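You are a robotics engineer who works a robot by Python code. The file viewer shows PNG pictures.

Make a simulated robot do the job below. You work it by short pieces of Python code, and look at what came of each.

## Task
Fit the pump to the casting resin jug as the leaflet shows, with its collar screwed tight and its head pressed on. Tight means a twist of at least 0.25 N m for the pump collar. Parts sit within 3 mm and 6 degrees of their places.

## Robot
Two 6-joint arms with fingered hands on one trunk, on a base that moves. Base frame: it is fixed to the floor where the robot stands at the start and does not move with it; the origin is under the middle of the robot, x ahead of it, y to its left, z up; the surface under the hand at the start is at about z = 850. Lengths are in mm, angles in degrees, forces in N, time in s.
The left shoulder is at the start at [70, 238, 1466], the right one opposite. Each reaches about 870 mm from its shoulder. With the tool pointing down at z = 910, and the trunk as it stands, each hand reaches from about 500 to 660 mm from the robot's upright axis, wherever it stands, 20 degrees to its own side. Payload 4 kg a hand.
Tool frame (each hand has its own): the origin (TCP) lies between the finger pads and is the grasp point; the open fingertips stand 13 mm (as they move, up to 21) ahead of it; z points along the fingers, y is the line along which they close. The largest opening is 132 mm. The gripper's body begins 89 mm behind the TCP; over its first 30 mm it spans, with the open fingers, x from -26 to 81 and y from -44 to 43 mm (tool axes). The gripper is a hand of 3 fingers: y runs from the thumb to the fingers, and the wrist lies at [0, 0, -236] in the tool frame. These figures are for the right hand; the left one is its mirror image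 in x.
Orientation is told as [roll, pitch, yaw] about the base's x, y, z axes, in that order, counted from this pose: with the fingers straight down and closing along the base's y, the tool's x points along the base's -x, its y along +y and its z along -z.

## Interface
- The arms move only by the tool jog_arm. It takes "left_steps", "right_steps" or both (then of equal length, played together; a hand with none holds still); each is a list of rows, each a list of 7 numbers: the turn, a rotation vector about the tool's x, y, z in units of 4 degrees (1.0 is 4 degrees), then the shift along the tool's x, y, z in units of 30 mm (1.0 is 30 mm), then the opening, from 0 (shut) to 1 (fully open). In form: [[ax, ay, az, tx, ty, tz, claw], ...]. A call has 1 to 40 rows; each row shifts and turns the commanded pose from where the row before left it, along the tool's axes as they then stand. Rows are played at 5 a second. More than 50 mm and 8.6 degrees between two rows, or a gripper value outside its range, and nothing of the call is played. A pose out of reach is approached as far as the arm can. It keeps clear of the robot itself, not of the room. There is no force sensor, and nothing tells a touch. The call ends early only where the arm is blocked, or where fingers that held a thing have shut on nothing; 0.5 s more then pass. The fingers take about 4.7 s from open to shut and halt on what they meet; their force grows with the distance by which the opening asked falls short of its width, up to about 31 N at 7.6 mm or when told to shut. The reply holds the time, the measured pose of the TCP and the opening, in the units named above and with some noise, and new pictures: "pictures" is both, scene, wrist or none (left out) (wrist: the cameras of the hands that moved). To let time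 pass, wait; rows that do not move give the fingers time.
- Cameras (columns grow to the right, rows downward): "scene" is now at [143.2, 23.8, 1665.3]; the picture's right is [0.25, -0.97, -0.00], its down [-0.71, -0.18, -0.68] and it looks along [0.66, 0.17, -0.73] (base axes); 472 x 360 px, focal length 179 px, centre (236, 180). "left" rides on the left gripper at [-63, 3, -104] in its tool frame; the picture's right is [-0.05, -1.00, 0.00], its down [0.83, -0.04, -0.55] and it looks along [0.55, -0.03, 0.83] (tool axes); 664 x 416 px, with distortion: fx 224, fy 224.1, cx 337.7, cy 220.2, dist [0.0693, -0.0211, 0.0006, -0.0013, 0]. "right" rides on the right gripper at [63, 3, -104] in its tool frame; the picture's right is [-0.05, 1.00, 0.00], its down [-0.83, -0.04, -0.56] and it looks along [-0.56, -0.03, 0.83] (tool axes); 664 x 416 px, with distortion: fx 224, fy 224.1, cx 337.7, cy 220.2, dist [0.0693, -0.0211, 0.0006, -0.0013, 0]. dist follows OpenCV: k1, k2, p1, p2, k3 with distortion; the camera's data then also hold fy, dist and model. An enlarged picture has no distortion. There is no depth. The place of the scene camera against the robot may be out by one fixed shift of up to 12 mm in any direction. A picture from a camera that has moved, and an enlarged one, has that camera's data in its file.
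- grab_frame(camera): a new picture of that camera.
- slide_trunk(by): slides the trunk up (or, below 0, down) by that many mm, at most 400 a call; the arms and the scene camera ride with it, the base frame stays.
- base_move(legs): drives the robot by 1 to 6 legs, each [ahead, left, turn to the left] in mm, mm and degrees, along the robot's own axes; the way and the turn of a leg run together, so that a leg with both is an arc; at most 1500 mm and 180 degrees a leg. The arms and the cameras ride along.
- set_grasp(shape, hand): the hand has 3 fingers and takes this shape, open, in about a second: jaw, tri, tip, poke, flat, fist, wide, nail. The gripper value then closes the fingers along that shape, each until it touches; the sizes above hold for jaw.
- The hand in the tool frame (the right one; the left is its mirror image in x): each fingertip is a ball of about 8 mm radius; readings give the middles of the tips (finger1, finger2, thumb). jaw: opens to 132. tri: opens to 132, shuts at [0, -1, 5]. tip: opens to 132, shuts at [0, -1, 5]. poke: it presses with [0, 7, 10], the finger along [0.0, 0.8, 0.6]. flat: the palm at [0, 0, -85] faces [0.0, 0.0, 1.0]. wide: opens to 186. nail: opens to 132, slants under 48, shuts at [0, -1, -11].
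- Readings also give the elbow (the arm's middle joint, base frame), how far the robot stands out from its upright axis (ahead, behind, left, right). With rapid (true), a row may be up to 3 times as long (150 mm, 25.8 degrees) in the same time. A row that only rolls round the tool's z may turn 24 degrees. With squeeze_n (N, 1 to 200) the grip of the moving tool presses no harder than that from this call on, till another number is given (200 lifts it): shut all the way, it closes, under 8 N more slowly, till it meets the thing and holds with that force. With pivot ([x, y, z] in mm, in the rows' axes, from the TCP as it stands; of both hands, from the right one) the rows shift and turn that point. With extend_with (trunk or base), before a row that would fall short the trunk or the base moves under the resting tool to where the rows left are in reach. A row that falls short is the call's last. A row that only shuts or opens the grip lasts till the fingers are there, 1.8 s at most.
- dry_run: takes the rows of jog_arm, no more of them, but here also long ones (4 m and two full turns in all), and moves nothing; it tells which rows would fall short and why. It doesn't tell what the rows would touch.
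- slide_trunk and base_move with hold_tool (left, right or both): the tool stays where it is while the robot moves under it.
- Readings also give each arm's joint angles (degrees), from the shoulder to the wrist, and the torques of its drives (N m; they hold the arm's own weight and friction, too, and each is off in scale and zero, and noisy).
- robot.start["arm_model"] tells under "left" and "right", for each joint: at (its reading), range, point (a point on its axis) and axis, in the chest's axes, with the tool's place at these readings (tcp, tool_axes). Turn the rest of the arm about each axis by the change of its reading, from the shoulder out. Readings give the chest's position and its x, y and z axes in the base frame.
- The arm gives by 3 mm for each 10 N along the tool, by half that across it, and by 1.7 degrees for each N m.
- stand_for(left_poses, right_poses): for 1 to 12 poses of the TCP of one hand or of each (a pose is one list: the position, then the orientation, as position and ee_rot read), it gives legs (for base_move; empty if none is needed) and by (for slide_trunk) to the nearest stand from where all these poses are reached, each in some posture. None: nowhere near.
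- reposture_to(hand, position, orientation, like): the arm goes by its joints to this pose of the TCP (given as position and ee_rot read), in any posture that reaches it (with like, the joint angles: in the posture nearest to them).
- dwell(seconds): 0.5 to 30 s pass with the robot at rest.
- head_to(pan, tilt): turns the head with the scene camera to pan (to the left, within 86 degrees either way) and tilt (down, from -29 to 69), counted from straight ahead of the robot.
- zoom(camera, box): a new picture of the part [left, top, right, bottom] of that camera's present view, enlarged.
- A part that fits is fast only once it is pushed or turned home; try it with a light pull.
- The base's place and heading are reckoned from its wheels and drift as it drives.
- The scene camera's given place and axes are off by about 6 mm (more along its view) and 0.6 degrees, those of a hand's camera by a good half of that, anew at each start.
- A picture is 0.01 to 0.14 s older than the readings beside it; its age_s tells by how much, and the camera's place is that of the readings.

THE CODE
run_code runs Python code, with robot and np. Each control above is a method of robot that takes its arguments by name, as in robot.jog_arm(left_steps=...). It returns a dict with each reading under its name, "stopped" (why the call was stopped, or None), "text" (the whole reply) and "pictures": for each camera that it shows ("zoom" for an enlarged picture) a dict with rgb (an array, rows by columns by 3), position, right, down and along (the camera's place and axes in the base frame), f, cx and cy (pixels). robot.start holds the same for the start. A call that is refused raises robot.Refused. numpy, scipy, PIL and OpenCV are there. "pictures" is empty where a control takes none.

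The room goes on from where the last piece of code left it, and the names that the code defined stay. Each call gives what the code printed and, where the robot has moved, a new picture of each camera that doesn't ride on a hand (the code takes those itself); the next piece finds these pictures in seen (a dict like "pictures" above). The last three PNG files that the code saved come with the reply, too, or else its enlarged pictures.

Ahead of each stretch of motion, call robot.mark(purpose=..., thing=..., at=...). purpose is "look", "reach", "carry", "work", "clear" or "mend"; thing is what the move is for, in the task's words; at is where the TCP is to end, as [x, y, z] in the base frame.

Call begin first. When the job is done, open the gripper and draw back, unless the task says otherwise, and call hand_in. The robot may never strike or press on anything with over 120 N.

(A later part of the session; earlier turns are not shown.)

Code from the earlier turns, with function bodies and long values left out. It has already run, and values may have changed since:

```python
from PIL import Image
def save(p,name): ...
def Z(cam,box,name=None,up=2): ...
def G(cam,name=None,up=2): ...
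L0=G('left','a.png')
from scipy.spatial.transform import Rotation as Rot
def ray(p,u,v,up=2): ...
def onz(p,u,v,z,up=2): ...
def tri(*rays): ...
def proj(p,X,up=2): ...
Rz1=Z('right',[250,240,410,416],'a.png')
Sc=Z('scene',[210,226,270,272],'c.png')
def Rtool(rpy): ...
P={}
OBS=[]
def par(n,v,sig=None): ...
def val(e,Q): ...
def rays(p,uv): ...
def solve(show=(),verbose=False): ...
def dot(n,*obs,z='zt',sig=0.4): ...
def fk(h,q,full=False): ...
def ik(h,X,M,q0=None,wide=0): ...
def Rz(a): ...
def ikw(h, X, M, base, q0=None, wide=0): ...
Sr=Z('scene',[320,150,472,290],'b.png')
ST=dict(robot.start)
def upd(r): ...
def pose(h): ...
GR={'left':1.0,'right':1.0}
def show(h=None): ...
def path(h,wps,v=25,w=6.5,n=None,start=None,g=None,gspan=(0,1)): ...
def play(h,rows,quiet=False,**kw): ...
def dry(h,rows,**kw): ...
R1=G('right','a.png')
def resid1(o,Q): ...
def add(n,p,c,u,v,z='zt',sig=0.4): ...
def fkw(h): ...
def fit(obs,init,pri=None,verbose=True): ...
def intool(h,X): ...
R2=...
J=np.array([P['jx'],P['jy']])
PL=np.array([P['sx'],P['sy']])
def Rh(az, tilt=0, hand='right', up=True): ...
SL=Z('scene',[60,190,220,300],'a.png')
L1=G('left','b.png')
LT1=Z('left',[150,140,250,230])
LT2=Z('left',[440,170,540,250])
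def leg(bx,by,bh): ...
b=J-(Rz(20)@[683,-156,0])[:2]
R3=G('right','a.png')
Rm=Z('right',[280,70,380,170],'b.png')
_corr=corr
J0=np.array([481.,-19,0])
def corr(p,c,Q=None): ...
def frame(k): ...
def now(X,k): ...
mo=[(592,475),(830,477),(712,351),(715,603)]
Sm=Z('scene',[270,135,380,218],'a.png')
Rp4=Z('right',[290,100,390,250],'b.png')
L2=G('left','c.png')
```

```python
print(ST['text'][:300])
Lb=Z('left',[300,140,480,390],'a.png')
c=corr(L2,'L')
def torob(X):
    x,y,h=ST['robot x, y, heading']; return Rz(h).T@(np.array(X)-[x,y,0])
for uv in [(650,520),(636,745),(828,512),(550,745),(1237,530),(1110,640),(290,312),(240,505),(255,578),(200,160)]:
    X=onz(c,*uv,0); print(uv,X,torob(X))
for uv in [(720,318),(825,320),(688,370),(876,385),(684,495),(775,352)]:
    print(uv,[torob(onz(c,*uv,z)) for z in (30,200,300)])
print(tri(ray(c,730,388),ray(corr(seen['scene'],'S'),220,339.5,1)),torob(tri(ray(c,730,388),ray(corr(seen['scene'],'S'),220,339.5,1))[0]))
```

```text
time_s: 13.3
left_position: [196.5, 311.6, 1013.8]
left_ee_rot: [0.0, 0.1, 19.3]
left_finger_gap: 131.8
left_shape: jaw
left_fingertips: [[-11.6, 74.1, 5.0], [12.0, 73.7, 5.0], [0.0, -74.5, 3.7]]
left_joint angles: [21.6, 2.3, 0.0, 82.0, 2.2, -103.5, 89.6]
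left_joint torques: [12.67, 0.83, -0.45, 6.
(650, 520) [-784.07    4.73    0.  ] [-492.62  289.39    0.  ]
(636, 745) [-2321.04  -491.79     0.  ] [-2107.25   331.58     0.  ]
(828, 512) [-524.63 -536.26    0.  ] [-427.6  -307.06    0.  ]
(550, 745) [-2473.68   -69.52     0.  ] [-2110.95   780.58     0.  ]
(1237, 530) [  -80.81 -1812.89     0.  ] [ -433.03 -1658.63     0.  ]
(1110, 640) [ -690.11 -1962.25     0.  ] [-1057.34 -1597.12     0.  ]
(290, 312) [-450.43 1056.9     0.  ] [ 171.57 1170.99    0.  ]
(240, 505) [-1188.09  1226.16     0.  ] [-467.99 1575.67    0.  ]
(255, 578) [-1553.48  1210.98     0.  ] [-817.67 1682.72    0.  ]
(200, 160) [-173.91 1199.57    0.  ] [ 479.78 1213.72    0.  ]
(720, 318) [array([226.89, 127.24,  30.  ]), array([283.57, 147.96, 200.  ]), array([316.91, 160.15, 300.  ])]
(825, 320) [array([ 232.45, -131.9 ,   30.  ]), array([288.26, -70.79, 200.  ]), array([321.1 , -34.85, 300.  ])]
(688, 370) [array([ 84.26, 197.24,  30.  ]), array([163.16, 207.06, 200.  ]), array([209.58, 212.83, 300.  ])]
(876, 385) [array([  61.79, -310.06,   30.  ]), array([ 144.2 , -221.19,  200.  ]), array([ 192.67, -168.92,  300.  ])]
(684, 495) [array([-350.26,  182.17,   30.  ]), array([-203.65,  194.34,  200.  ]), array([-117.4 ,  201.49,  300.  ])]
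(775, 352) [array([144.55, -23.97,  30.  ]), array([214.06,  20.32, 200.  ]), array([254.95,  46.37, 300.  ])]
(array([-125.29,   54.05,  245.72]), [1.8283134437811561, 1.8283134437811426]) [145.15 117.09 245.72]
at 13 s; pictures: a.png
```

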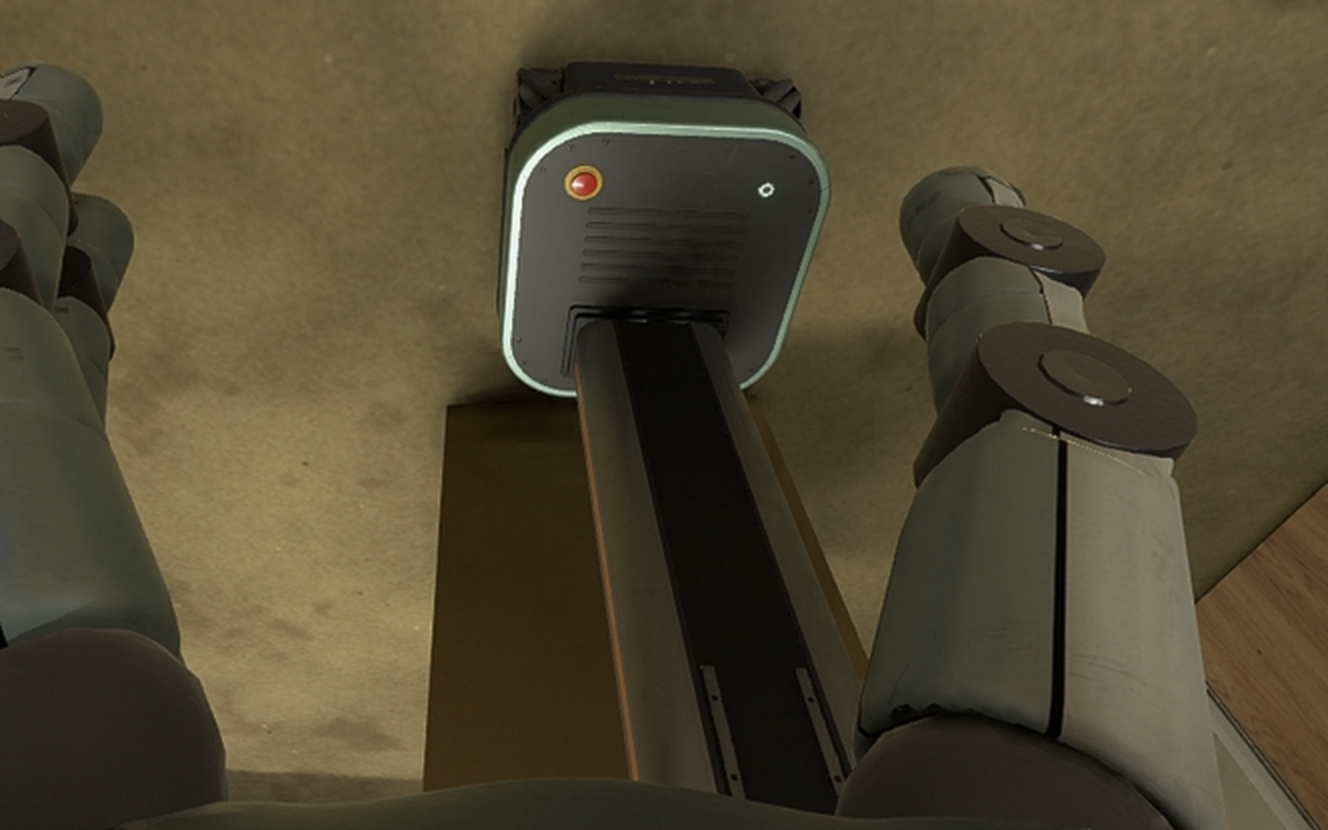

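```python
tip,e=tri(ray(corr(Rp4,'R'),601,153),ray(corr(Sm,'S'),343,516)); print(tip,e,intool('right',tip))
print('mouth by scene',onz(corr(Sm,'S'),313.5,535,P['jzt']))
c=corr(Rz1,'R')
for uv in((806,690),(797,603)):
    o,d=ray(c,*uv); print(o+d*(P['px']-o[0])/d[0])
C=np.array([P['cx'],P['cy']])
for h2,jr in ((10,(590,70)),(15,(590,70)),(15,(590,50)),(20,(590,60))):
    b=J-(Rz(h2)@[*jr,0])[:2]
    print('h',h2,jr,'base',b,'left tcp',b+(Rz(h2)@[530,253,0])[:2])
    for cz in (1340,1365,1390):
        for az,t in ((30,0),(30,8)):
            q,e=ikw('right',[*PL,950],Rh(az,t),(*b,h2,cz),q0=[20,10,0,60,120,-30,-20]); 
            q2,e2=ikw('right',[*J,1170],Rh(h2+58,t),(*b,h2,cz),q0=q)
            q3,e3=ikw('right',[*J,1100],Rh(h2+58,t),(*b,h2,cz),q0=q2)
            print('  ',cz,az,t,q.round(0),round(e,1),q2.round(0),round(e2,1),q3.round(0),round(e3,1))
        q,e=ikw('left',[*C,872],Rtool([0,0,h2]),(*b,h2,cz)); print('    collar',q.round(0),round(e,1))
    for z in (1145,1060):
        q,e=ikw('left',[*J,z],Rtool([0,0,h2]),(*b,h2,1493)); print('    on jug',z,q.round(0),round(e,1))
```

```text
[ 476.6   -37.56 1079.05] [0.4743630521121872, 0.4743630521121878] [  3.45  -9.73 200.93]
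mouth by scene [ 477.59  -29.41 1056.07]
[ 666.56 -158.64  993.62]
[ 666.56 -159.38  978.33]
h 10 (590, 70) base [ -87.97 -190.67] left tcp [390.05 150.52]
   1340 30 0 [ 28.   3.   0.  45. 129. -28. -39.] 0.0 [ 14. -22.   0. 102.  54. -66.  28.] 0.0 [ 11. -19.   0.  94.  62. -60.  17.] 0.0
   1340 30 8 [ 25.   3.   0.  55.  95. -22.  -6.] 0.0 [ 17. -23.   0. 104.  44. -73.  35.] 2.7 [ 12. -21.   0.  98.  50. -66.  26.] 0.0
    collar [ 42.  -2.   0.  51.  -1. -93.  91.] 0.0
   1365 30 0 [ 32.   3.   0.  33. 138. -33. -50.] 0.0 [ 13. -21.   0.  99.  57. -64.  24.] 0.0 [ 10. -18.   0.  90.  66. -59.  12.] 0.0
   1365 30 8 [ 27.   3.   0.  47. 109. -23. -21.] 0.0 [ 15. -23.   0. 102.  45. -70.  32.] 0.0 [ 11. -20.   0.  95.  52. -64.  22.] 0.0
    collar [ 43.  -2.   0.  45.  -1. -88.  91.] 0.0
   1390 30 0 [ 41.   3.   0.  11. 147. -43. -63.] 3.7 [ 11. -20.   0.  97.  60. -62.  20.] 0.0 [ 10. -17.   0.  86.  69. -57.   8.] 0.0
   1390 30 8 [ 31.   3.   0.  36. 123. -26. -37.] 0.0 [ 13. -22.   0. 100.  48. -68.  28.] 0.0 [ 10. -19.   0.  91.  55. -61.  18.] 0.0
    collar [ 44.  -2.   0.  38.  -1. -82.  91.] 0.0
    on jug 1145 [  42.  -21.    0.   68.  -16. -111.   98.] 0.0
    on jug 1060 [ 39. -19.   0.  59. -15. -99. 100.] 0.0
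h 15 (590, 70) base [ -70.87 -239.6 ] left tcp [375.59 141.96]
   1340 30 0 [ 20.   3.   0.  57. 130. -21. -39.] 0.0 [ 14. -22.   0. 102.  54. -66.  28.] 0.0 [ 11. -19.   0.  94.  62. -60.  17.] 0.0
   1340 30 8 [ 19.   3.   0.  65.  86. -16.   5.] 0.0 [ 17. -23.   0. 104.  44. -73.  35.] 2.7 [ 12. -21.   0.  98.  50. -66.  26.] 0.0
    collar [ 46.  -2.   0.  44.  -1. -90.  91.] 0.0
   1365 30 0 [ 22.   3.   0.  48. 140. -25. -50.] 0.0 [ 13. -21.   0.  99.  57. -64.  24.] 0.0 [ 10. -18.   0.  90.  66. -59.  12.] 0.0
   1365 30 8 [ 20.   3.   0.  58. 103. -17. -13.] 0.0 [ 15. -23.   0. 102.  45. -70.  32.] 0.0 [ 11. -20.   0.  95.  52. -64.  22.] 0.0
    collar [ 47.  -2.   0.  37.  -1. -84.  92.] 0.0
   1390 30 0 [ 26.   2.   0.  37. 148. -31. -59.] 0.0 [ 11. -20.   0.  97.  60. -62.  20.] 0.0 [ 10. -17.   0.  86.  69. -57.   8.] 0.0
   1390 30 8 [ 22.   3.   0.  50. 120. -19. -31.] 0.0 [ 13. -22.   0. 100.  48. -68.  28.] 0.0 [ 10. -19.   0.  91.  55. -61.  18.] 0.0
    collar [ 50.  -2.   0.  26.  -1. -77.  92.] 0.0
    on jug 1145 [  42.  -21.    0.   68.  -16. -111.   98.] 0.0
    on jug 1060 [ 39. -19.   0.  59. -15. -99. 100.] 0.0
h 15 (590, 50) base [ -76.04 -220.28] left tcp [370.42 161.27]
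   1340 30 0 [ 20.   5.   0.  56. 130. -22. -38.] 0.0 [ 14. -18.   0. 103.  57. -66.  30.] 0.0 [ 11. -16.   0.  95.  65. -61.  18.] 0.0
   1340 30 8 [ 19.   5.   0.  65.  89. -17.   4.] 0.0 [ 17. -20.   0. 106.  46. -73.  37.] 0.0 [ 12. -17.   0.  99.  53. -66.  27.] 0.0
    collar [ 46.  -4.   0.  43.  -3. -90.  93.] 0.0
   1365 30 0 [ 23.   5.   0.  48. 140. -26. -48.] 0.0 [ 13. -17.   0. 101.  60. -64.  26.] 0.0 [ 10. -15.   0.  91.  68. -59.  13.] 0.0
   1365 30 8 [ 20.   5.   0.  58. 105. -18. -14.] 0.0 [ 15. -19.   0. 103.  49. -71.  33.] 0.0 [ 11. -16.   0.  96.  55. -64.  23.] 0.0
    collar [ 47.  -4.   0.  36.  -3. -84.  93.] 0.0
   1390 30 0 [ 27.   4.   0.  36. 147. -33. -57.] 0.0 [ 11. -17.   0.  98.  62. -62.  21.] 0.0 [ 10. -14.   0.  87.  72. -58.   9.] 0.0
   1390 30 8 [ 22.   5.   0.  50. 121. -20. -30.] 0.0 [ 13. -18.   0. 101.  51. -68.  30.] 0.0 [ 10. -15.   0.  92.  58. -62.  19.] 0.0
    collar [ 51.  -4.   0.  25.  -2. -76.  93.] 0.0
    on jug 1145 [  43.  -23.    0.   65.  -18. -110.  100.] 0.1
    on jug 1060 [ 40. -21.   0.  56. -16. -97. 102.] 0.0
h 20 (590, 60) base [ -52.99 -277.45] left tcp [358.52 141.56]
   1340 30 0 [ 14.   3.   0.  66. 135. -15. -43.] 0.0 [ 14. -20.   0. 103.  55. -66.  29.] 0.0 [ 11. -17.   0.  95.  63. -61.  17.] 0.0
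   1340 30 8 [ 13.   3.   0.  73.  73. -12.  19.] 0.0 [ 17. -22.   0. 105.  45. -73.  36.] 0.0 [ 12. -19.   0.  98.  51. -66.  26.] 0.0
    collar [ 51.  -3.   0.  35.  -2. -86.  93.] 0.0
   1365 30 0 [ 16.   3.   0.  58. 146. -20. -55.] 0.0 [ 13. -19.   0. 100.  58. -64.  25.] 0.0 [ 10. -16.   0.  91.  67. -59.  13.] 0.0
   1365 30 8 [ 14.   3.   0.  67.  98. -11.  -6.] 0.0 [ 15. -21.   0. 103.  47. -70.  32.] 0.0 [ 11. -18.   0.  95.  54. -64.  22.] 0.0
    collar [ 54.  -3.   0.  24.  -2. -78.  93.] 0.0
   1390 30 0 [ 18.   3.   0.  50. 153. -25. -63.] 0.0 [ 11. -18.   0.  97.  61. -62.  21.] 0.0 [ 10. -15.   0.  87.  70. -57.   8.] 0.0
   1390 30 8 [ 15.   3.   0.  60. 121. -13. -30.] 0.0 [ 13. -20.   0. 101.  49. -68.  29.] 0.0 [ 10. -17.   0.  92.  57. -62.  19.] 0.0
    collar [ 58.  -3.   0.  11.  -2. -68.  93.] 4.1
    on jug 1145 [  43.  -22.    0.   67.  -17. -111.   99.] 0.0
    on jug 1060 [ 39. -20.   0.  57. -16. -98. 101.] 0.0
at 13 s; pictures: none, as the robot has not moved
```

```python
def align(M,a_tool,target=(0,0,-1)):
    a=M@a_tool/np.linalg.norm(a_tool); t=np.array(target,float); v=np.cross(a,t)
    return Rot.from_rotvec(v/np.linalg.norm(v)*np.arctan2(np.linalg.norm(v),a@t)).as_matrix()@M
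topT=np.array([-0.45,3.0,2.4]);tipT=np.array([2.3,-9.4,202.])
X,M=pose('right'); M1=align(M,tipT-topT)
X1=np.array([479.2,-27.8,1255])-M1@topT
print(X1)
robot.mark(purpose='carry',thing='pump body',at=[float(X1[0]),float(X1[1]),1073])
play('right',path('right',[(X1,M1)],n=5))
r=upd(robot.slide_trunk(by=-110)); show('right')
Rm2=Z('right',[290,100,390,250],'a.png'); Sm2=Z('scene',[280,150,360,210],'b.png')
```

```text
[ 479.79  -30.92 1257.2 ]
right [480.0, -32.0, 1255.4] [3.4, -0.7, 19.3] gap 21.6 tips [[12.0, 19.6, 5.1], [-11.4, 20.2, 4.5], [0.3, -17.8, 4.2]] 
   q [68.1, -6.0, 0.0, 43.9, 1.2, -110.8, -84.0] tau [22.14, 0.04, -0.08, 7.9, 0.06, 0.03, 0.02]
t 14.7 stopped None base [-223.1, -104.6, 19.4] chest [-217.2, -103.2, 1494.0]
right [480.3, -30.3, 1145.8] [3.5, -0.7, 19.3] gap 21.2 tips [[12.0, 19.6, 5.1], [-11.4, 20.2, 4.5], [0.3, -17.8, 4.2]] 
   q [68.4, -6.0, 0.0, 43.4, 1.2, -110.8, -84.0] tau [21.05, -0.2, -0.11, 7.98, 0.06, 0.05, 0.01]
t 16.6 stopped None base [-223.1, -104.5, 19.4] chest [-218.2, -102.7, 1382.7]
at 17 s; pictures: scene, a.png, b.png
```

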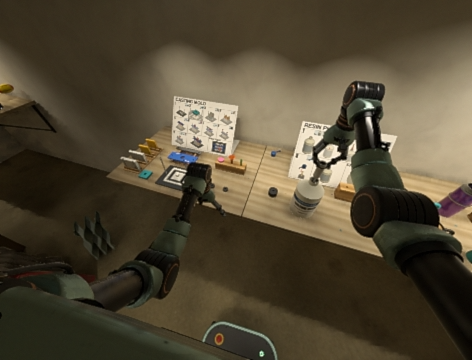

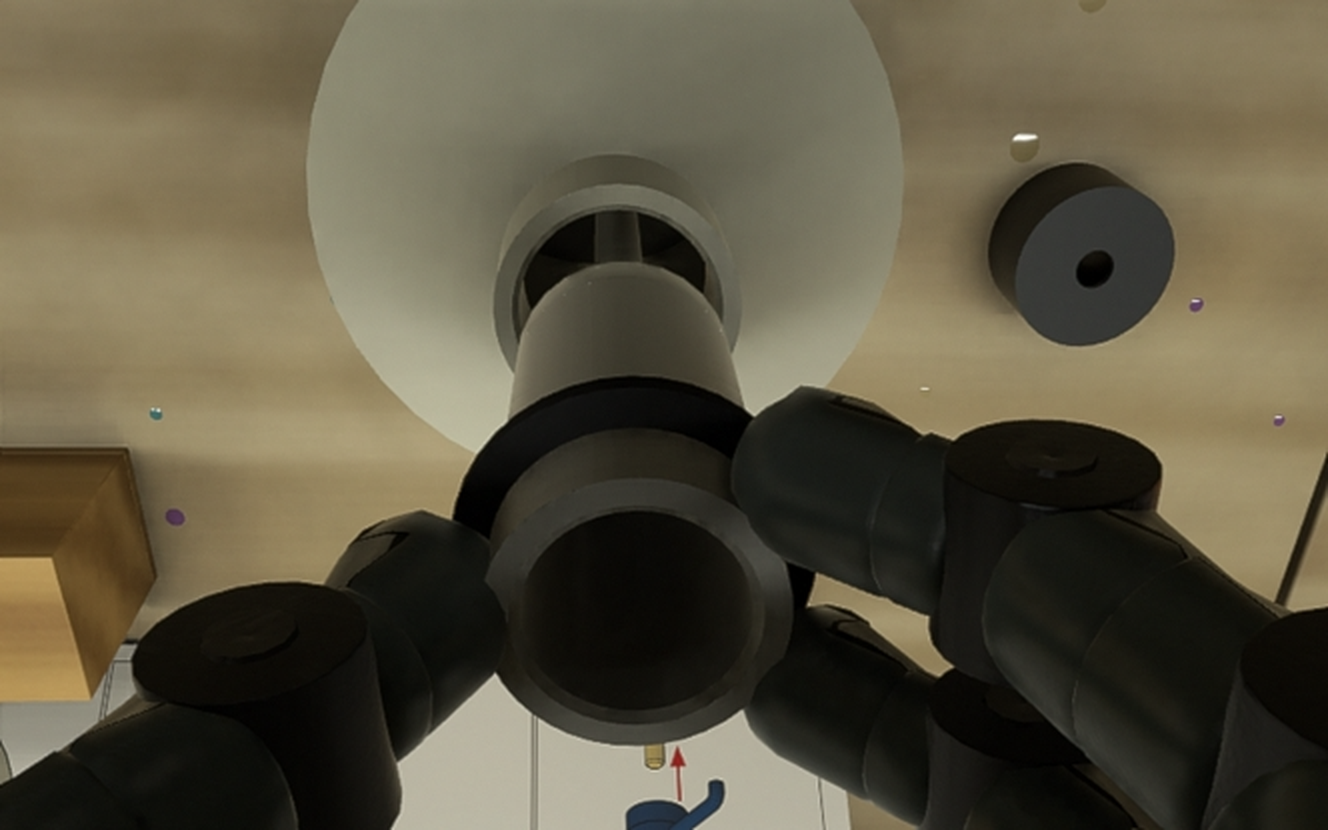

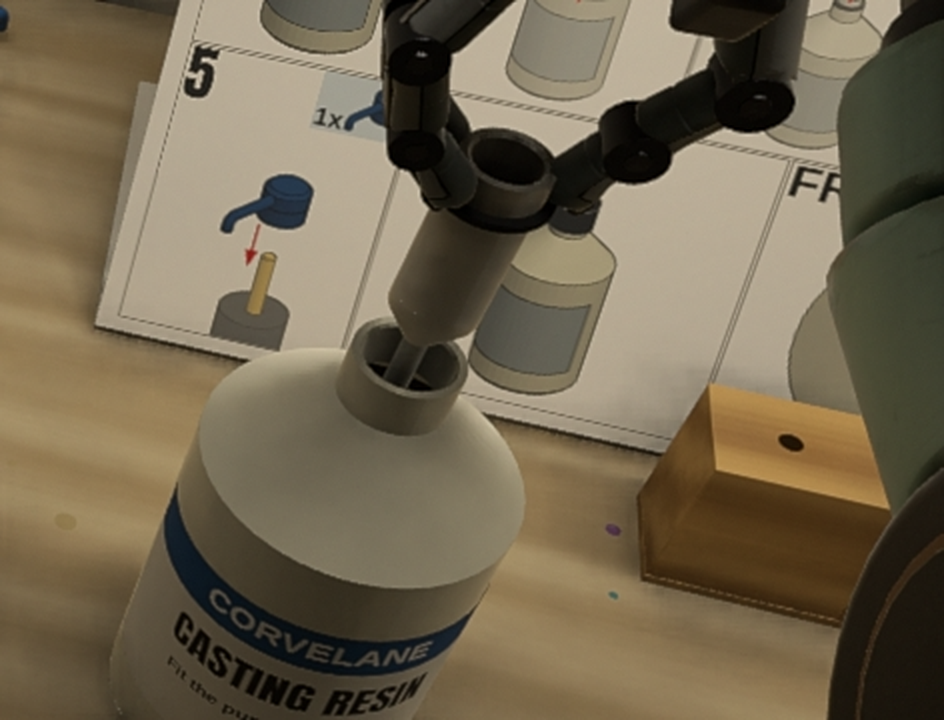

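```python
fm=fit([('circ',Rm2,'R',[(494,300),(742,297),(617,184),(540,213),(700,218)],('x','y','jzt','jro'),0.2),('circ',Rm2,'R',[(306,175),(904,180),(400,403),(850,360)],('x','y','jzs','jR'),0.4)],dict(x=480,y=-20))
f=fit([('circ',Rm2,'R',[(645,478),(792,612),(638,745),(505,542),(533,708)],('x','y','z','pr'),0.15)],dict(x=480,y=-29,z=1140))
X,M=pose('right'); print(X+M@topT, X+M@(topT+(tipT-topT)*0.4), intool('right',Rm2['position']))
print('scene: mouth',onz(corr(Sm2,'S'),409,360,1056),'top',onz(corr(Sm2,'S'),505,162,1143.5),'tube',onz(corr(Sm2,'S'),405,364,1056))
```

```text
x=479.85±0.13; y=-27.42±0.11 res [-0.36  0.34  1.48  0.08 -0.72  1.17  0.69  2.04  1.94]
x=479.87±0.32; y=-28.21±0.14; z=1143.47±0.51 res [ 0.06 -0.57  1.64  0.53 -1.56]
[ 479.71  -27.18 1143.59] [ 479.62  -27.29 1063.59] [  63.58    3.64 -104.16]
scene: mouth [ 478.03  -29.28 1056.  ] top [ 480.33  -29.53 1143.5 ] tube [ 475.45  -28.72 1056.  ]
at 17 s; pictures: none, as the robot has not moved
```

```python
X,M=pose('right')
rows=path('right',[(X+[0.3,0.2,-73.3],None)],n=10)
r=dry('right',rows)
if 'every row' in r['text']:
    robot.mark(purpose='carry',thing='pump body',at=(X+[0.3,0.2,-73.3]).tolist())
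    play('right',rows)
    Rm3=Z('right',[290,100,390,250],'a.png'); Sm3=Z('scene',[290,160,338,196],'b.png')
```

```text
10 every row is in reach
right fingertips at the last pose, as now bent (base frame): [[462.0, -17.0, 1068.0], [485.0, -8.0, 1069.0], [486.0, -47.0, 1067.0]]
right [480.6, -31.1, 1071.4] [3.5, -0.6, 19.3] gap 21.2 tips [[12.0, 19.6, 5.1], [-11.4, 20.2, 4.5], [0.3, -17.8, 4.2]] 
   q [63.6, -6.0, 0.0, 39.4, 0.7, -101.9, -84.5] tau [21.46, -0.91, 0.01, 8.34, 0.04, 0.0, 0.04]
t 18.8 stopped None base [-223.1, -104.5, 19.4] chest [-218.0, -102.7, 1382.7]
at 19 s; pictures: scene, a.png, b.png
```

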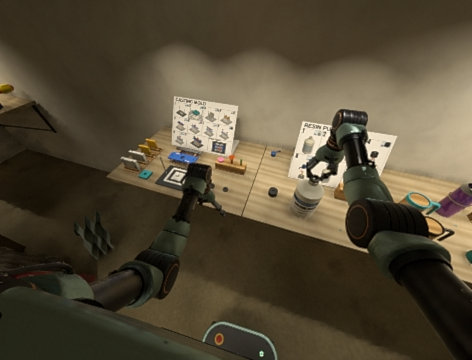

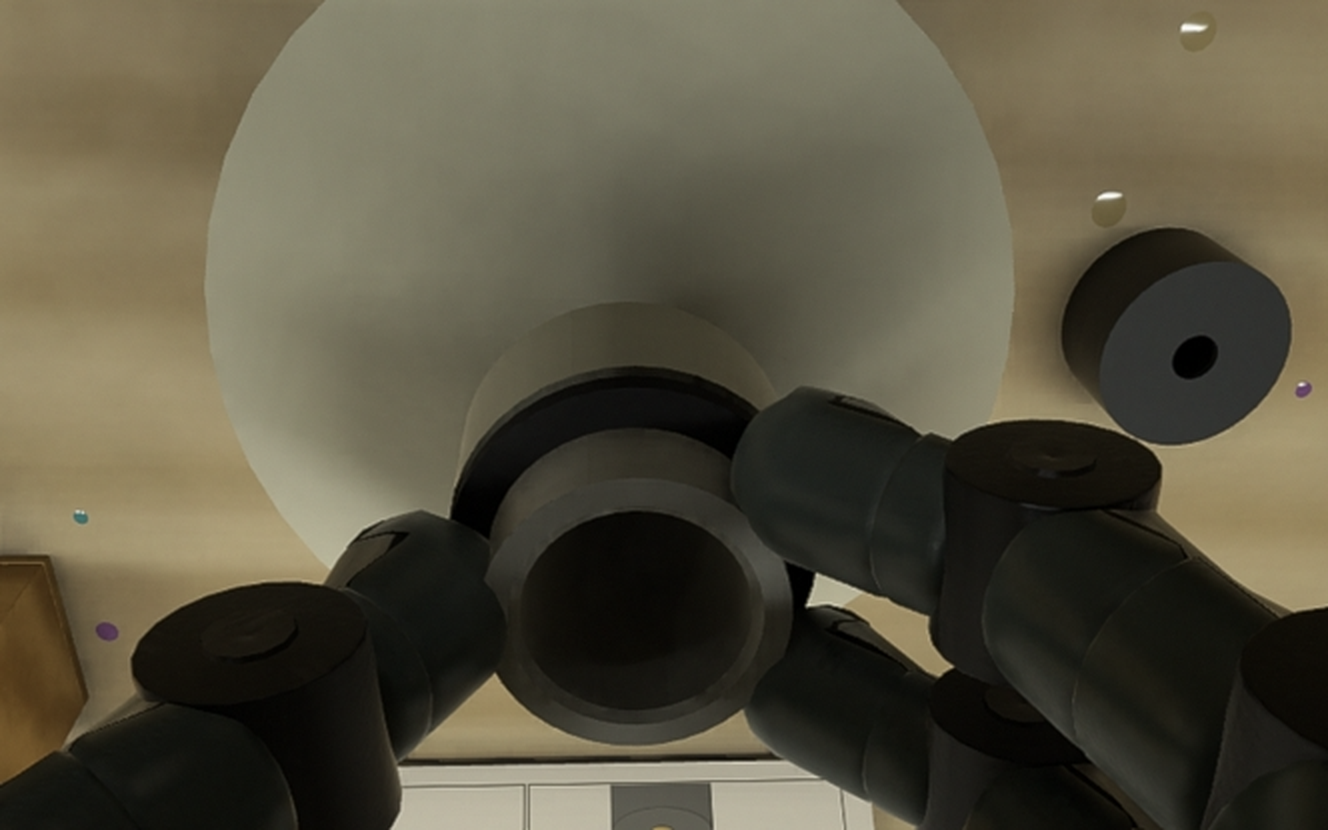

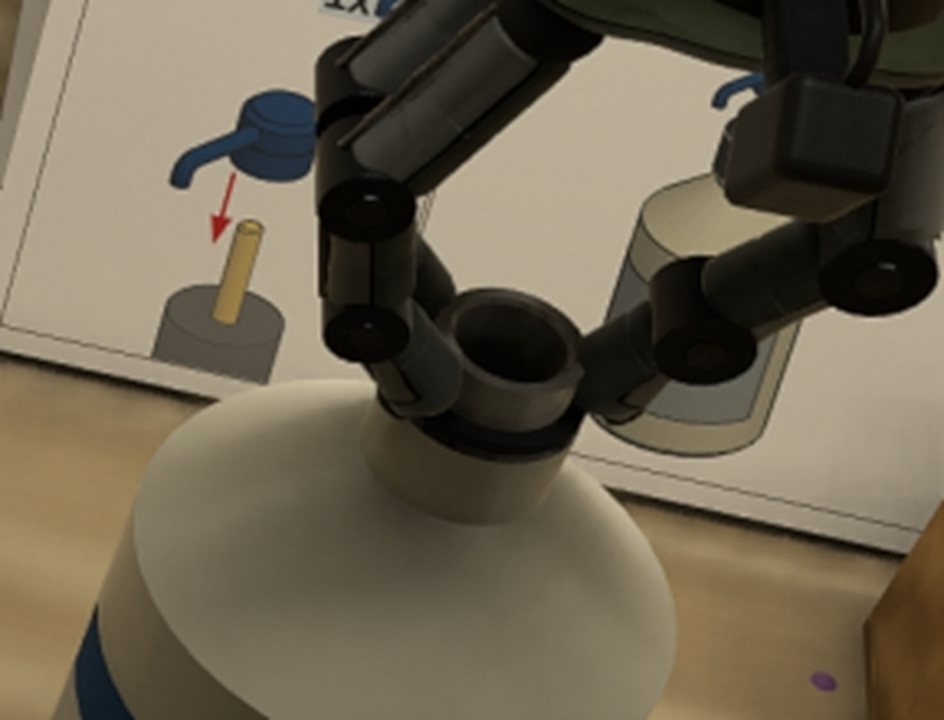

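```python
X,M=pose('right')
robot.mark(purpose='work',thing='pump body',at=(X+[0,0,-4]).tolist())
play('right',path('right',[(X+[0,0,-4],None)],n=2))
Sm4=Z('scene',[290,160,338,196],'a.png')
robot.mark(purpose='clear',thing='pump body',at=(X+[0,0,45]).tolist())
rows=[[0,0,0,0,0,0,44/132]]; GR['right']=44/132
rows+=path('right',[(X+[0,0,49],None)],start=(X,M),n=5)
play('right',rows)
Rm5=Z('right',[290,100,390,250],'b.png')
Sm5=Z('scene',[290,160,338,196],'c.png')
```

```text
right [480.0, -29.7, 1070.8] [3.5, -0.7, 19.3] gap 21.5 tips [[12.0, 19.6, 5.1], [-11.9, 17.9, 4.9], [0.3, -17.8, 4.2]] 
   q [63.3, -6.1, 0.0, 39.6, 0.5, -101.8, -84.5] tau [19.8, -1.46, -0.08, 6.97, 0.2, -0.33, -0.03]
t 19.6 stopped None base [-223.1, -104.6, 19.4] chest [-218.0, -102.8, 1382.7]
right [479.8, -31.4, 1117.7] [3.5, -0.6, 19.3] gap 43.5 tips [[12.0, 30.6, 5.5], [-12.3, 30.3, 5.8], [0.4, -30.4, 4.0]] 
   q [66.1, -6.2, 0.0, 42.8, 0.9, -107.8, -84.1] tau [21.91, -0.79, 0.03, 8.16, 0.01, 0.03, 0.04]
t 22.1 stopped None base [-223.1, -104.5, 19.4] chest [-218.0, -102.6, 1382.7]
at 22 s; pictures: scene, a.png, b.png, c.png
```

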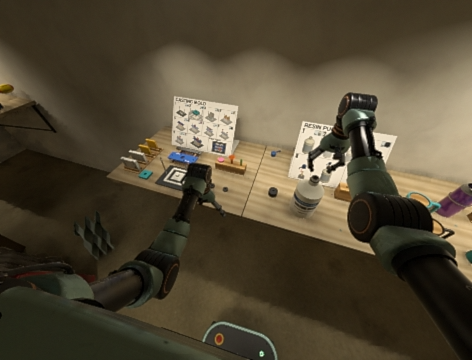

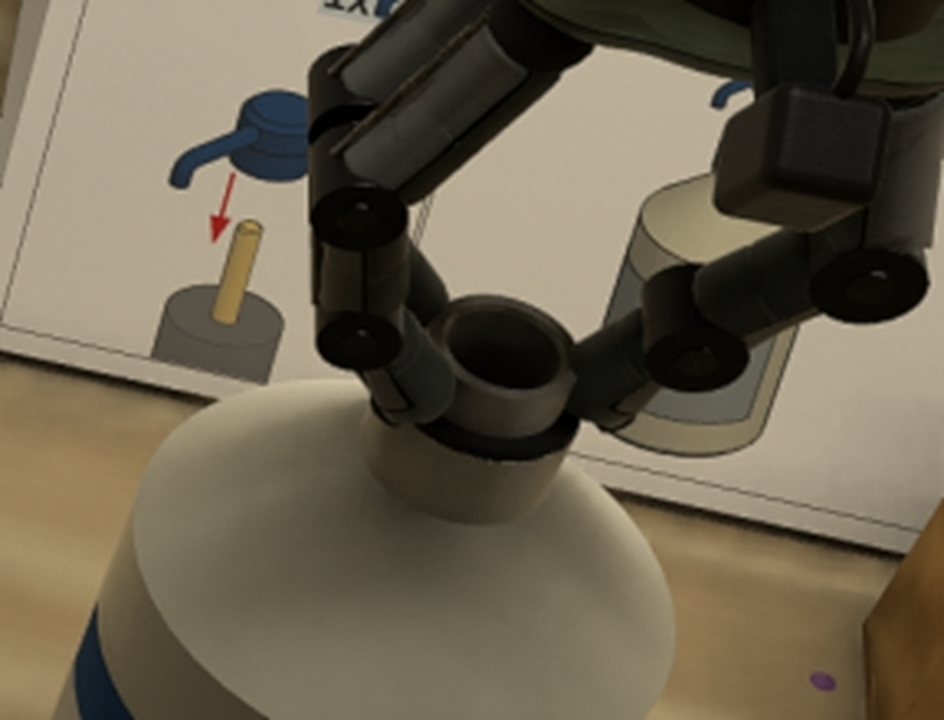

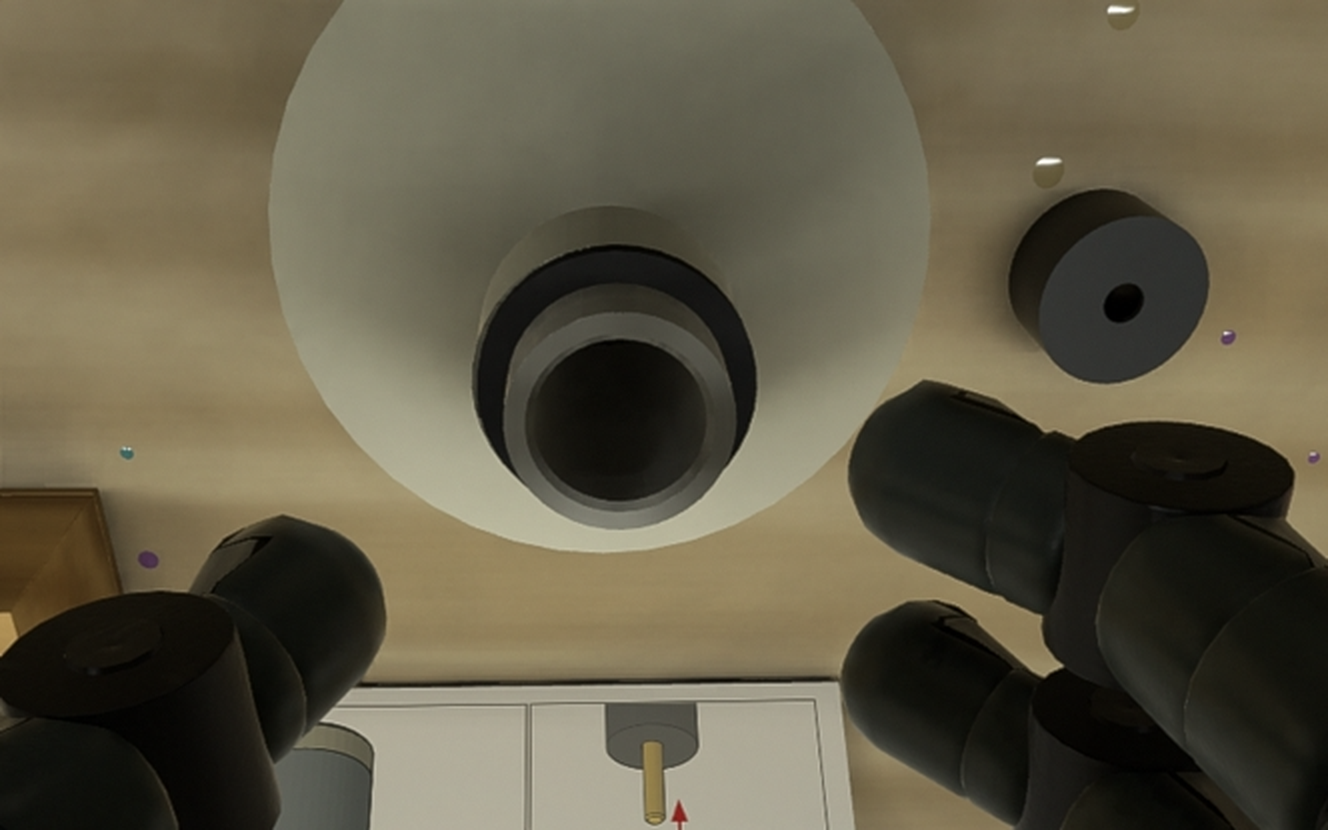

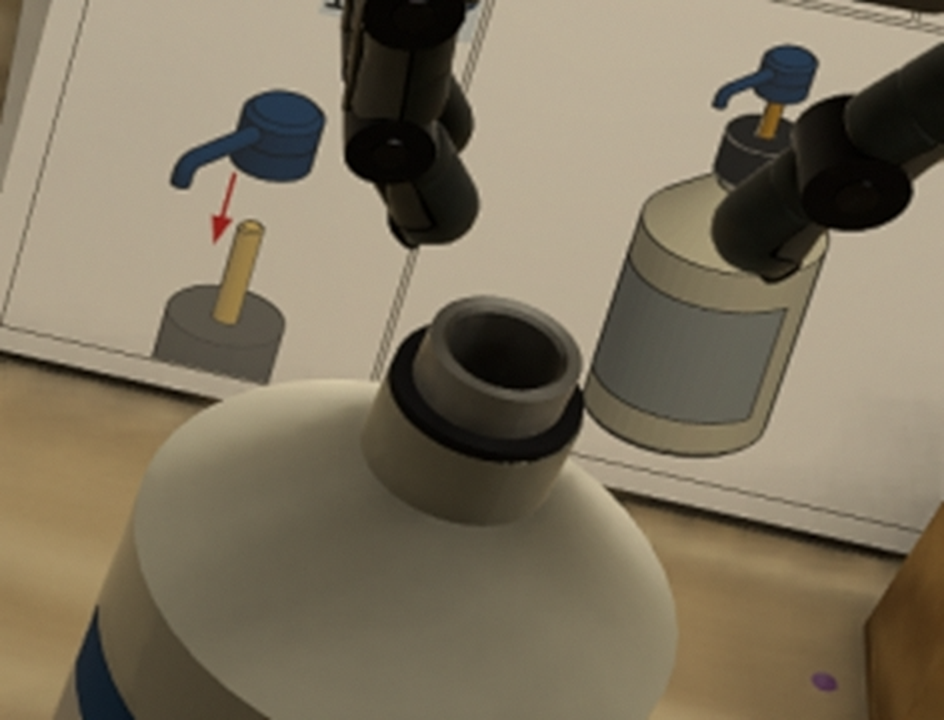

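```python
f=fit([('circ',Rm5,'R',[(503,420),(736,417),(620,311),(618,529)],('x','y','z','pr'),0.15),('circ',Rm5,'R',[(269,210),(930,225),(612,552),(350,425),(852,430)],('x','y','jzs','jR'),0.4)],dict(x=480,y=-29,z=1070))
b=np.array([479.6,-27.6])-(Rz(14.3)@[595,66,0])[:2]
print(b,leg(*b,14.3))
robot.mark(purpose='reach',thing='plunger',at=[688,-253,950])
r=upd(robot.base_move(legs=[leg(*b,14.3)])); show()
R4=G('right','a.png'); L3=G('left','b.png'); Sq=Z('scene',[160,170,340,280],'c.png')
```

```text
x=479.43±0.24; y=-28.10±0.12; z=1067.81±0.59 res [-1.43 -0.84 -1.37 -0.62  0.6  -1.14 -0.12 -2.32 -2.3 ]
[ -80.66 -238.52] [97.50664503964197, -169.60953606005734, -5.099999999999998]
left [372.1, 139.7, 902.9] [0.0, 0.0, 14.5] gap 131.8 tips [[-11.6, 74.1, 5.0], [12.0, 73.7, 5.0], [0.0, -74.5, 3.7]] 
   q [21.5, 2.2, 0.0, 82.1, 2.1, -103.6, 89.6] tau [12.09, 0.26, -0.55, 6.75, 0.07, -0.06, 0.02]
right [627.3, -224.0, 1116.4] [3.6, -0.6, 14.6] gap 43.5 tips [[12.0, 30.6, 5.5], [-12.3, 30.3, 5.8], [0.4, -30.4, 4.0]] 
   q [66.1, -6.2, 0.0, 42.8, 0.9, -107.9, -84.1] tau [20.99, -0.71, 0.01, 8.58, 0.03, -0.13, 0.0]
t 24.3 stopped None base [-84.7, -238.8, 14.3] chest [-75.0, -237.4, 1382.8]
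at 24 s; pictures: scene, a.png, b.png, c.png
```

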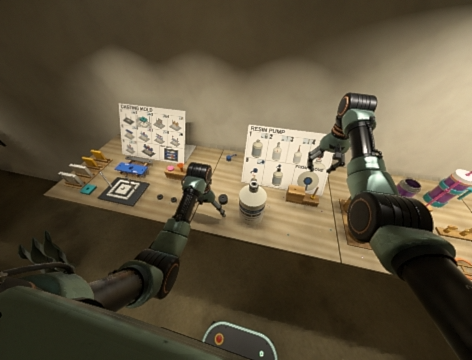

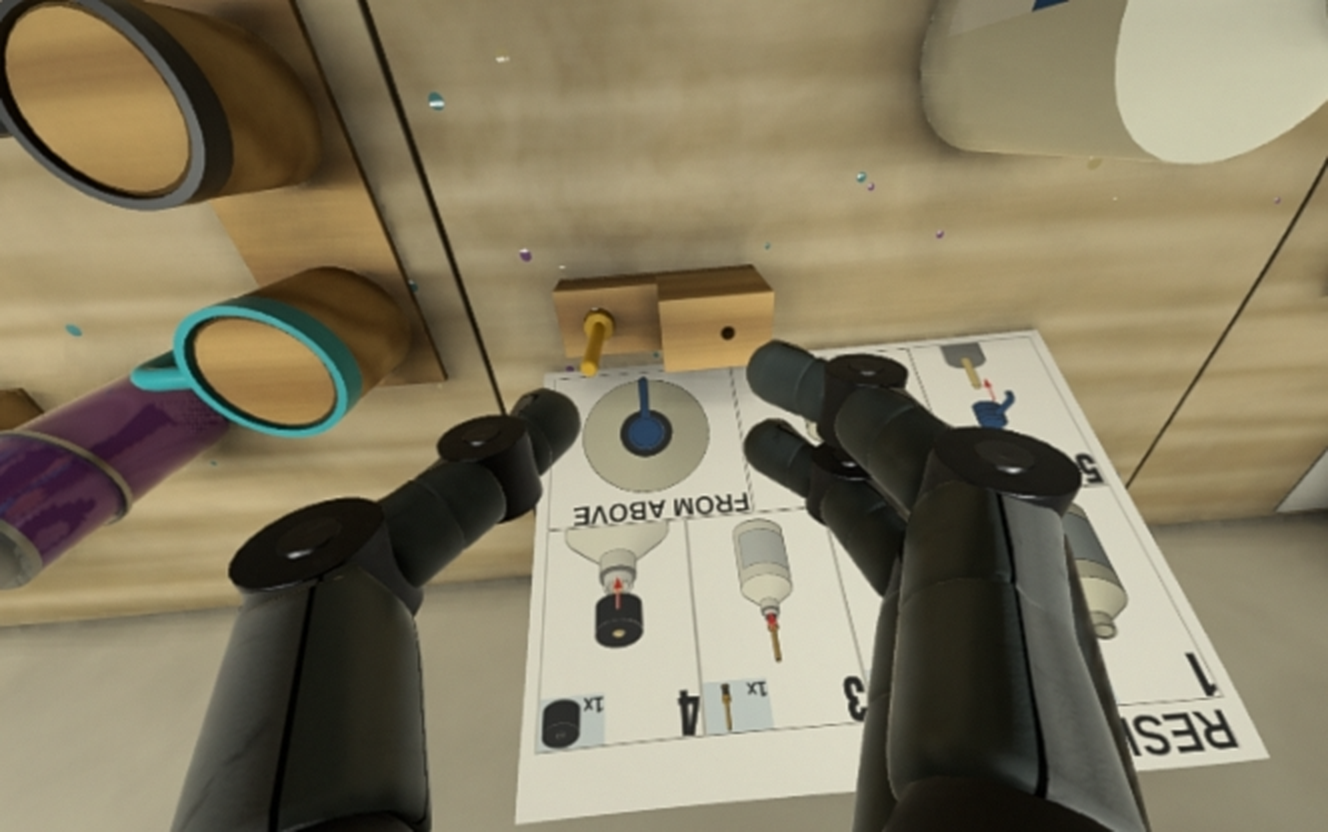

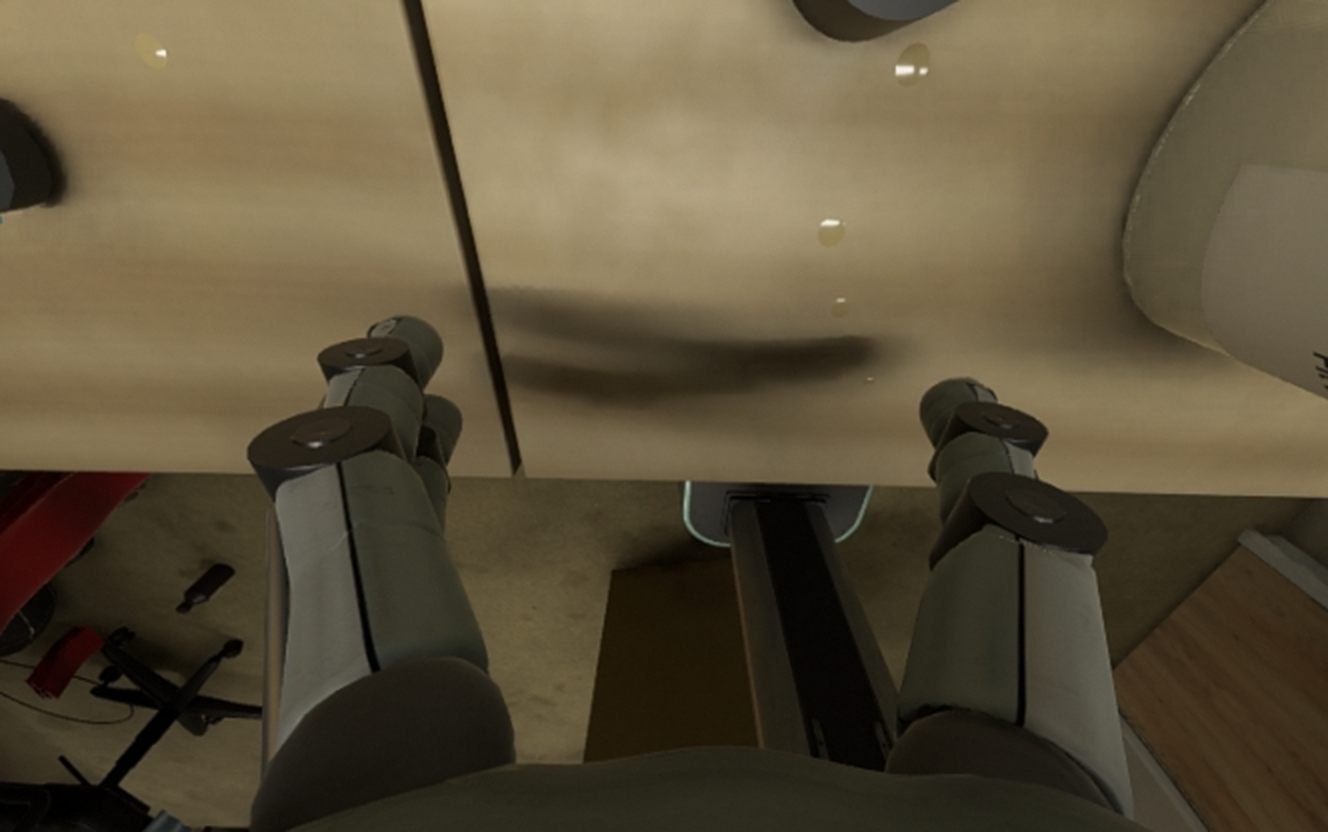

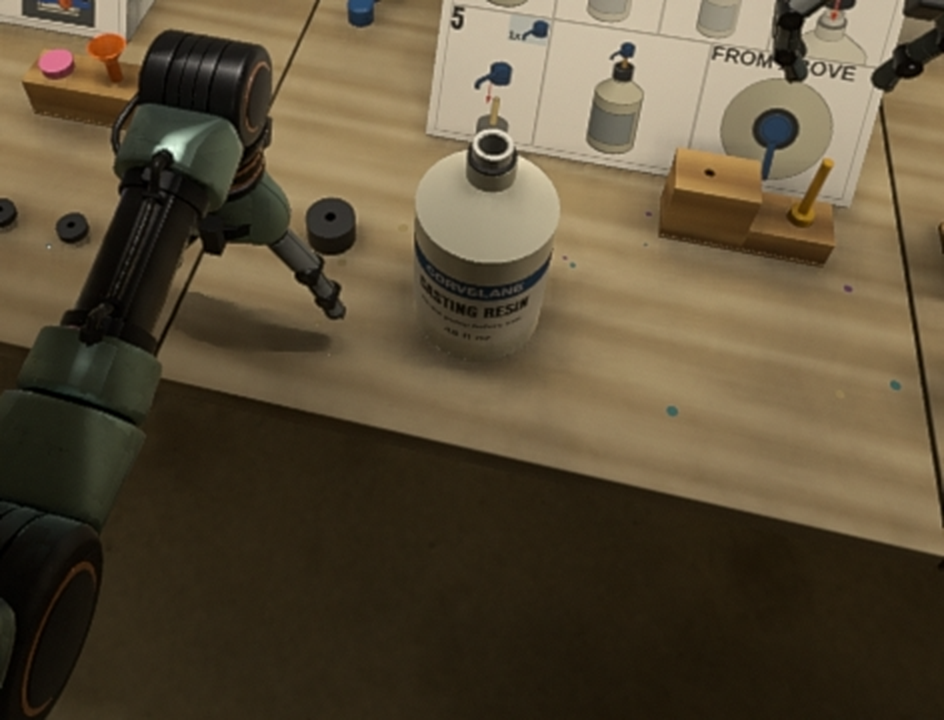

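```python
frame(2)
add('d13',R4,'R2',525.5,255,sig=.6);add('d2',R4,'R2',767.5,246,sig=.6);add('d11',R4,'R2',861,177,sig=.6);add('d12',R4,'R2',871,187,sig=.6);add('d14',R4,'R2',939.5,234,sig=.6);add('ph',R4,'R2',727.5,333,'zb',sig=.6);add('d7',R4,'R2',1277,200,sig=1)
OBS.append(('pt',R4,'R2',[(589,367.5)],('sx','sy','sz'),0.5))
add('d3',Sq,'S2',672,411,sig=.7);add('d13',Sq,'S2',848,288.5,sig=.7);add('d11',Sq,'S2',573,265,sig=.7);add('d1',Sq,'S2',648.5,213.5,sig=.7);add('ph',Sq,'S2',710,172.5,'zb',sig=.7)
OBS.append(('pt',Sq,'S2',[(329.5,216)],('cx','cy','zt+ch'),0.7))
par('ptop',1068)
OBS.append(('pt',Sq,'S2',[(493,145)],('jx','jy','ptop'),0.7))
add('d9',L3,'L2',831.5,233,sig=.5);add('d10',L3,'L2',870,381,sig=.5)
dot('d15',(Sc,'S',391,321),(L3,'L2',912,66),(Rm,'R1',1231,388),sig=0.5)
Image.fromarray(LT1['rgb']).resize((1328,830)).save('a.png');Image.fromarray(LT2['rgb']).resize((1328,830)).save('b.png')
solve()
for n,X in dict(jug=[P['jx'],P['jy'],P['ptop']],pl=[P['sx'],P['sy'],P['sz']],collar=[P['cx'],P['cy'],P['zt']],mug=[608,-460,950]).items(): print(n,now(X,2))
print(intool('right',R4['position']),intool('left',L3['position']),fkw('right'),fkw('left'),ST['chest axes'])
print('mug1',tri(ray(corr(R4,'R2'),98,103),ray(corr(R2,'R'),268,126),ray(corr(Sr,'S'),455,447)))
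print('mug2',tri(ray(corr(R4,'R2'),263,370),ray(corr(R2,'R'),385,295),ray(corr(Sr,'S'),370,308)))
```

```text
cost 92.06732549290345 381
St0=0.62±1.33; Sr0=-0.15±0.11; St1=6.48±1.57; Sr1=0.26±0.09; St2=3.65±1.42; Sr2=0.14±0.06; Lt0=-2.67±0.72; Lr0=-0.32±0.16; Lt1=4.82±1.43; Lr1=0.01±0.12; Lt2=-0.96±0.86; Lr2=0.29±0.11; Rt0=3.46±0.22; Rr0=-0.02±0.07; Rt1=-2.08±0.27; Rr1=-0.15±0.07; Rt2=5.50±1.26; Rr2=-0.33±0.03; zt=849.76±1.14; zb=924.30±1.14; cx=484.69±0.79; cy=133.70±0.42; ch=30.19±0.33; cr=23.16±0.14; chr=5.63±0.17; jx=481.45±0.69; jy=-19.75±0.32; jR=55.64±0.13; jzs=999.76±1.15; jzt=1055.67±1.34; jro=18.95±0.10; jri=14.94±0.12; jzn=1036.65±1.53; hx=768.51±1.18; hy=270.88±0.76; hh=23.45±0.89; hr=15.83±0.33; px=667.08±0.69; py=-158.95±0.19; pz=1057.39±1.21; pr=14.81±0.12; pri=11.04±0.13; pzf=1046.32±1.26; prf=18.73±0.16; ptr=4.00±0.23; prb=14.30±0.18; zl=883.56±1.34; sx=690.63±0.83; sy=-245.39±0.33; sz=964.02±1.28; sr=4.76±0.16; spz=894.79±1.30; spr=10.88±0.18; sx0=690.64±0.83; sy0=-244.89±0.36; tr=8.34±0.25; F1x=1.67±0.35; F1y=7.26±0.46; F1a=0.74±0.09; F2x=2.19±0.25; F2y=7.36±0.34; F2a=0.42±0.07; ptop=1068.55±1.63
41 circ S ('jx', 'jy', 'jzs', 'jR') [ 0.18 -0.47  0.45 -0.19 -1.38 -0.82  0.02]
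42 circ S ('jx', 'jy', 'zt+0.5', 'jR') [-1.09 -1.75 -0.71]
44 circ R ('jx', 'jy', 'zt+0.5', 'jR') [-1.48 -2.17 -0.83 -0.16]
47 circ L ('jx', 'jy', 'zt+0.5', 'jR') [-1.25 -0.84 -2.01 -1.48 -0.86]
86 pt S ('sx', 'sy', 'sz') [ 0.32 -1.17]
120 pt R2 ('_d13x', '_d13y', 'zt') [ 1.27 -0.03]
133 pt S2 ('cx', 'cy', 'zt+ch') [1.43 1.13]
134 pt S2 ('jx', 'jy', 'ptop') [1.73 0.12]
jug [ 479.21  -27.09 1068.55]
pl [ 686.72 -254.27  964.02]
collar [483.56 126.33 849.76]
mug [ 602.52 -468.26  950.  ]
[  64.41    2.68 -105.02] [ -64.54    2.73 -103.9 ] [ 623.48 -224.18 1119.35] [369.82 138.33 904.53] [[0.9682, 0.2501, -0.0036], [-0.2501, 0.9682, 0.0002], [0.0035, 0.0008, 1.0]]
mug1 (array([ 611.43, -464.98,  947.96]), [2.0670428026166086, 2.8629812964203083, 1.7444454029833467])
mug2 (array([ 734.03, -425.73,  954.08]), [3.052422133089422, 1.5957079461938752, 1.5194851329295351])
at 24 s; pictures: a.png, b.png
```

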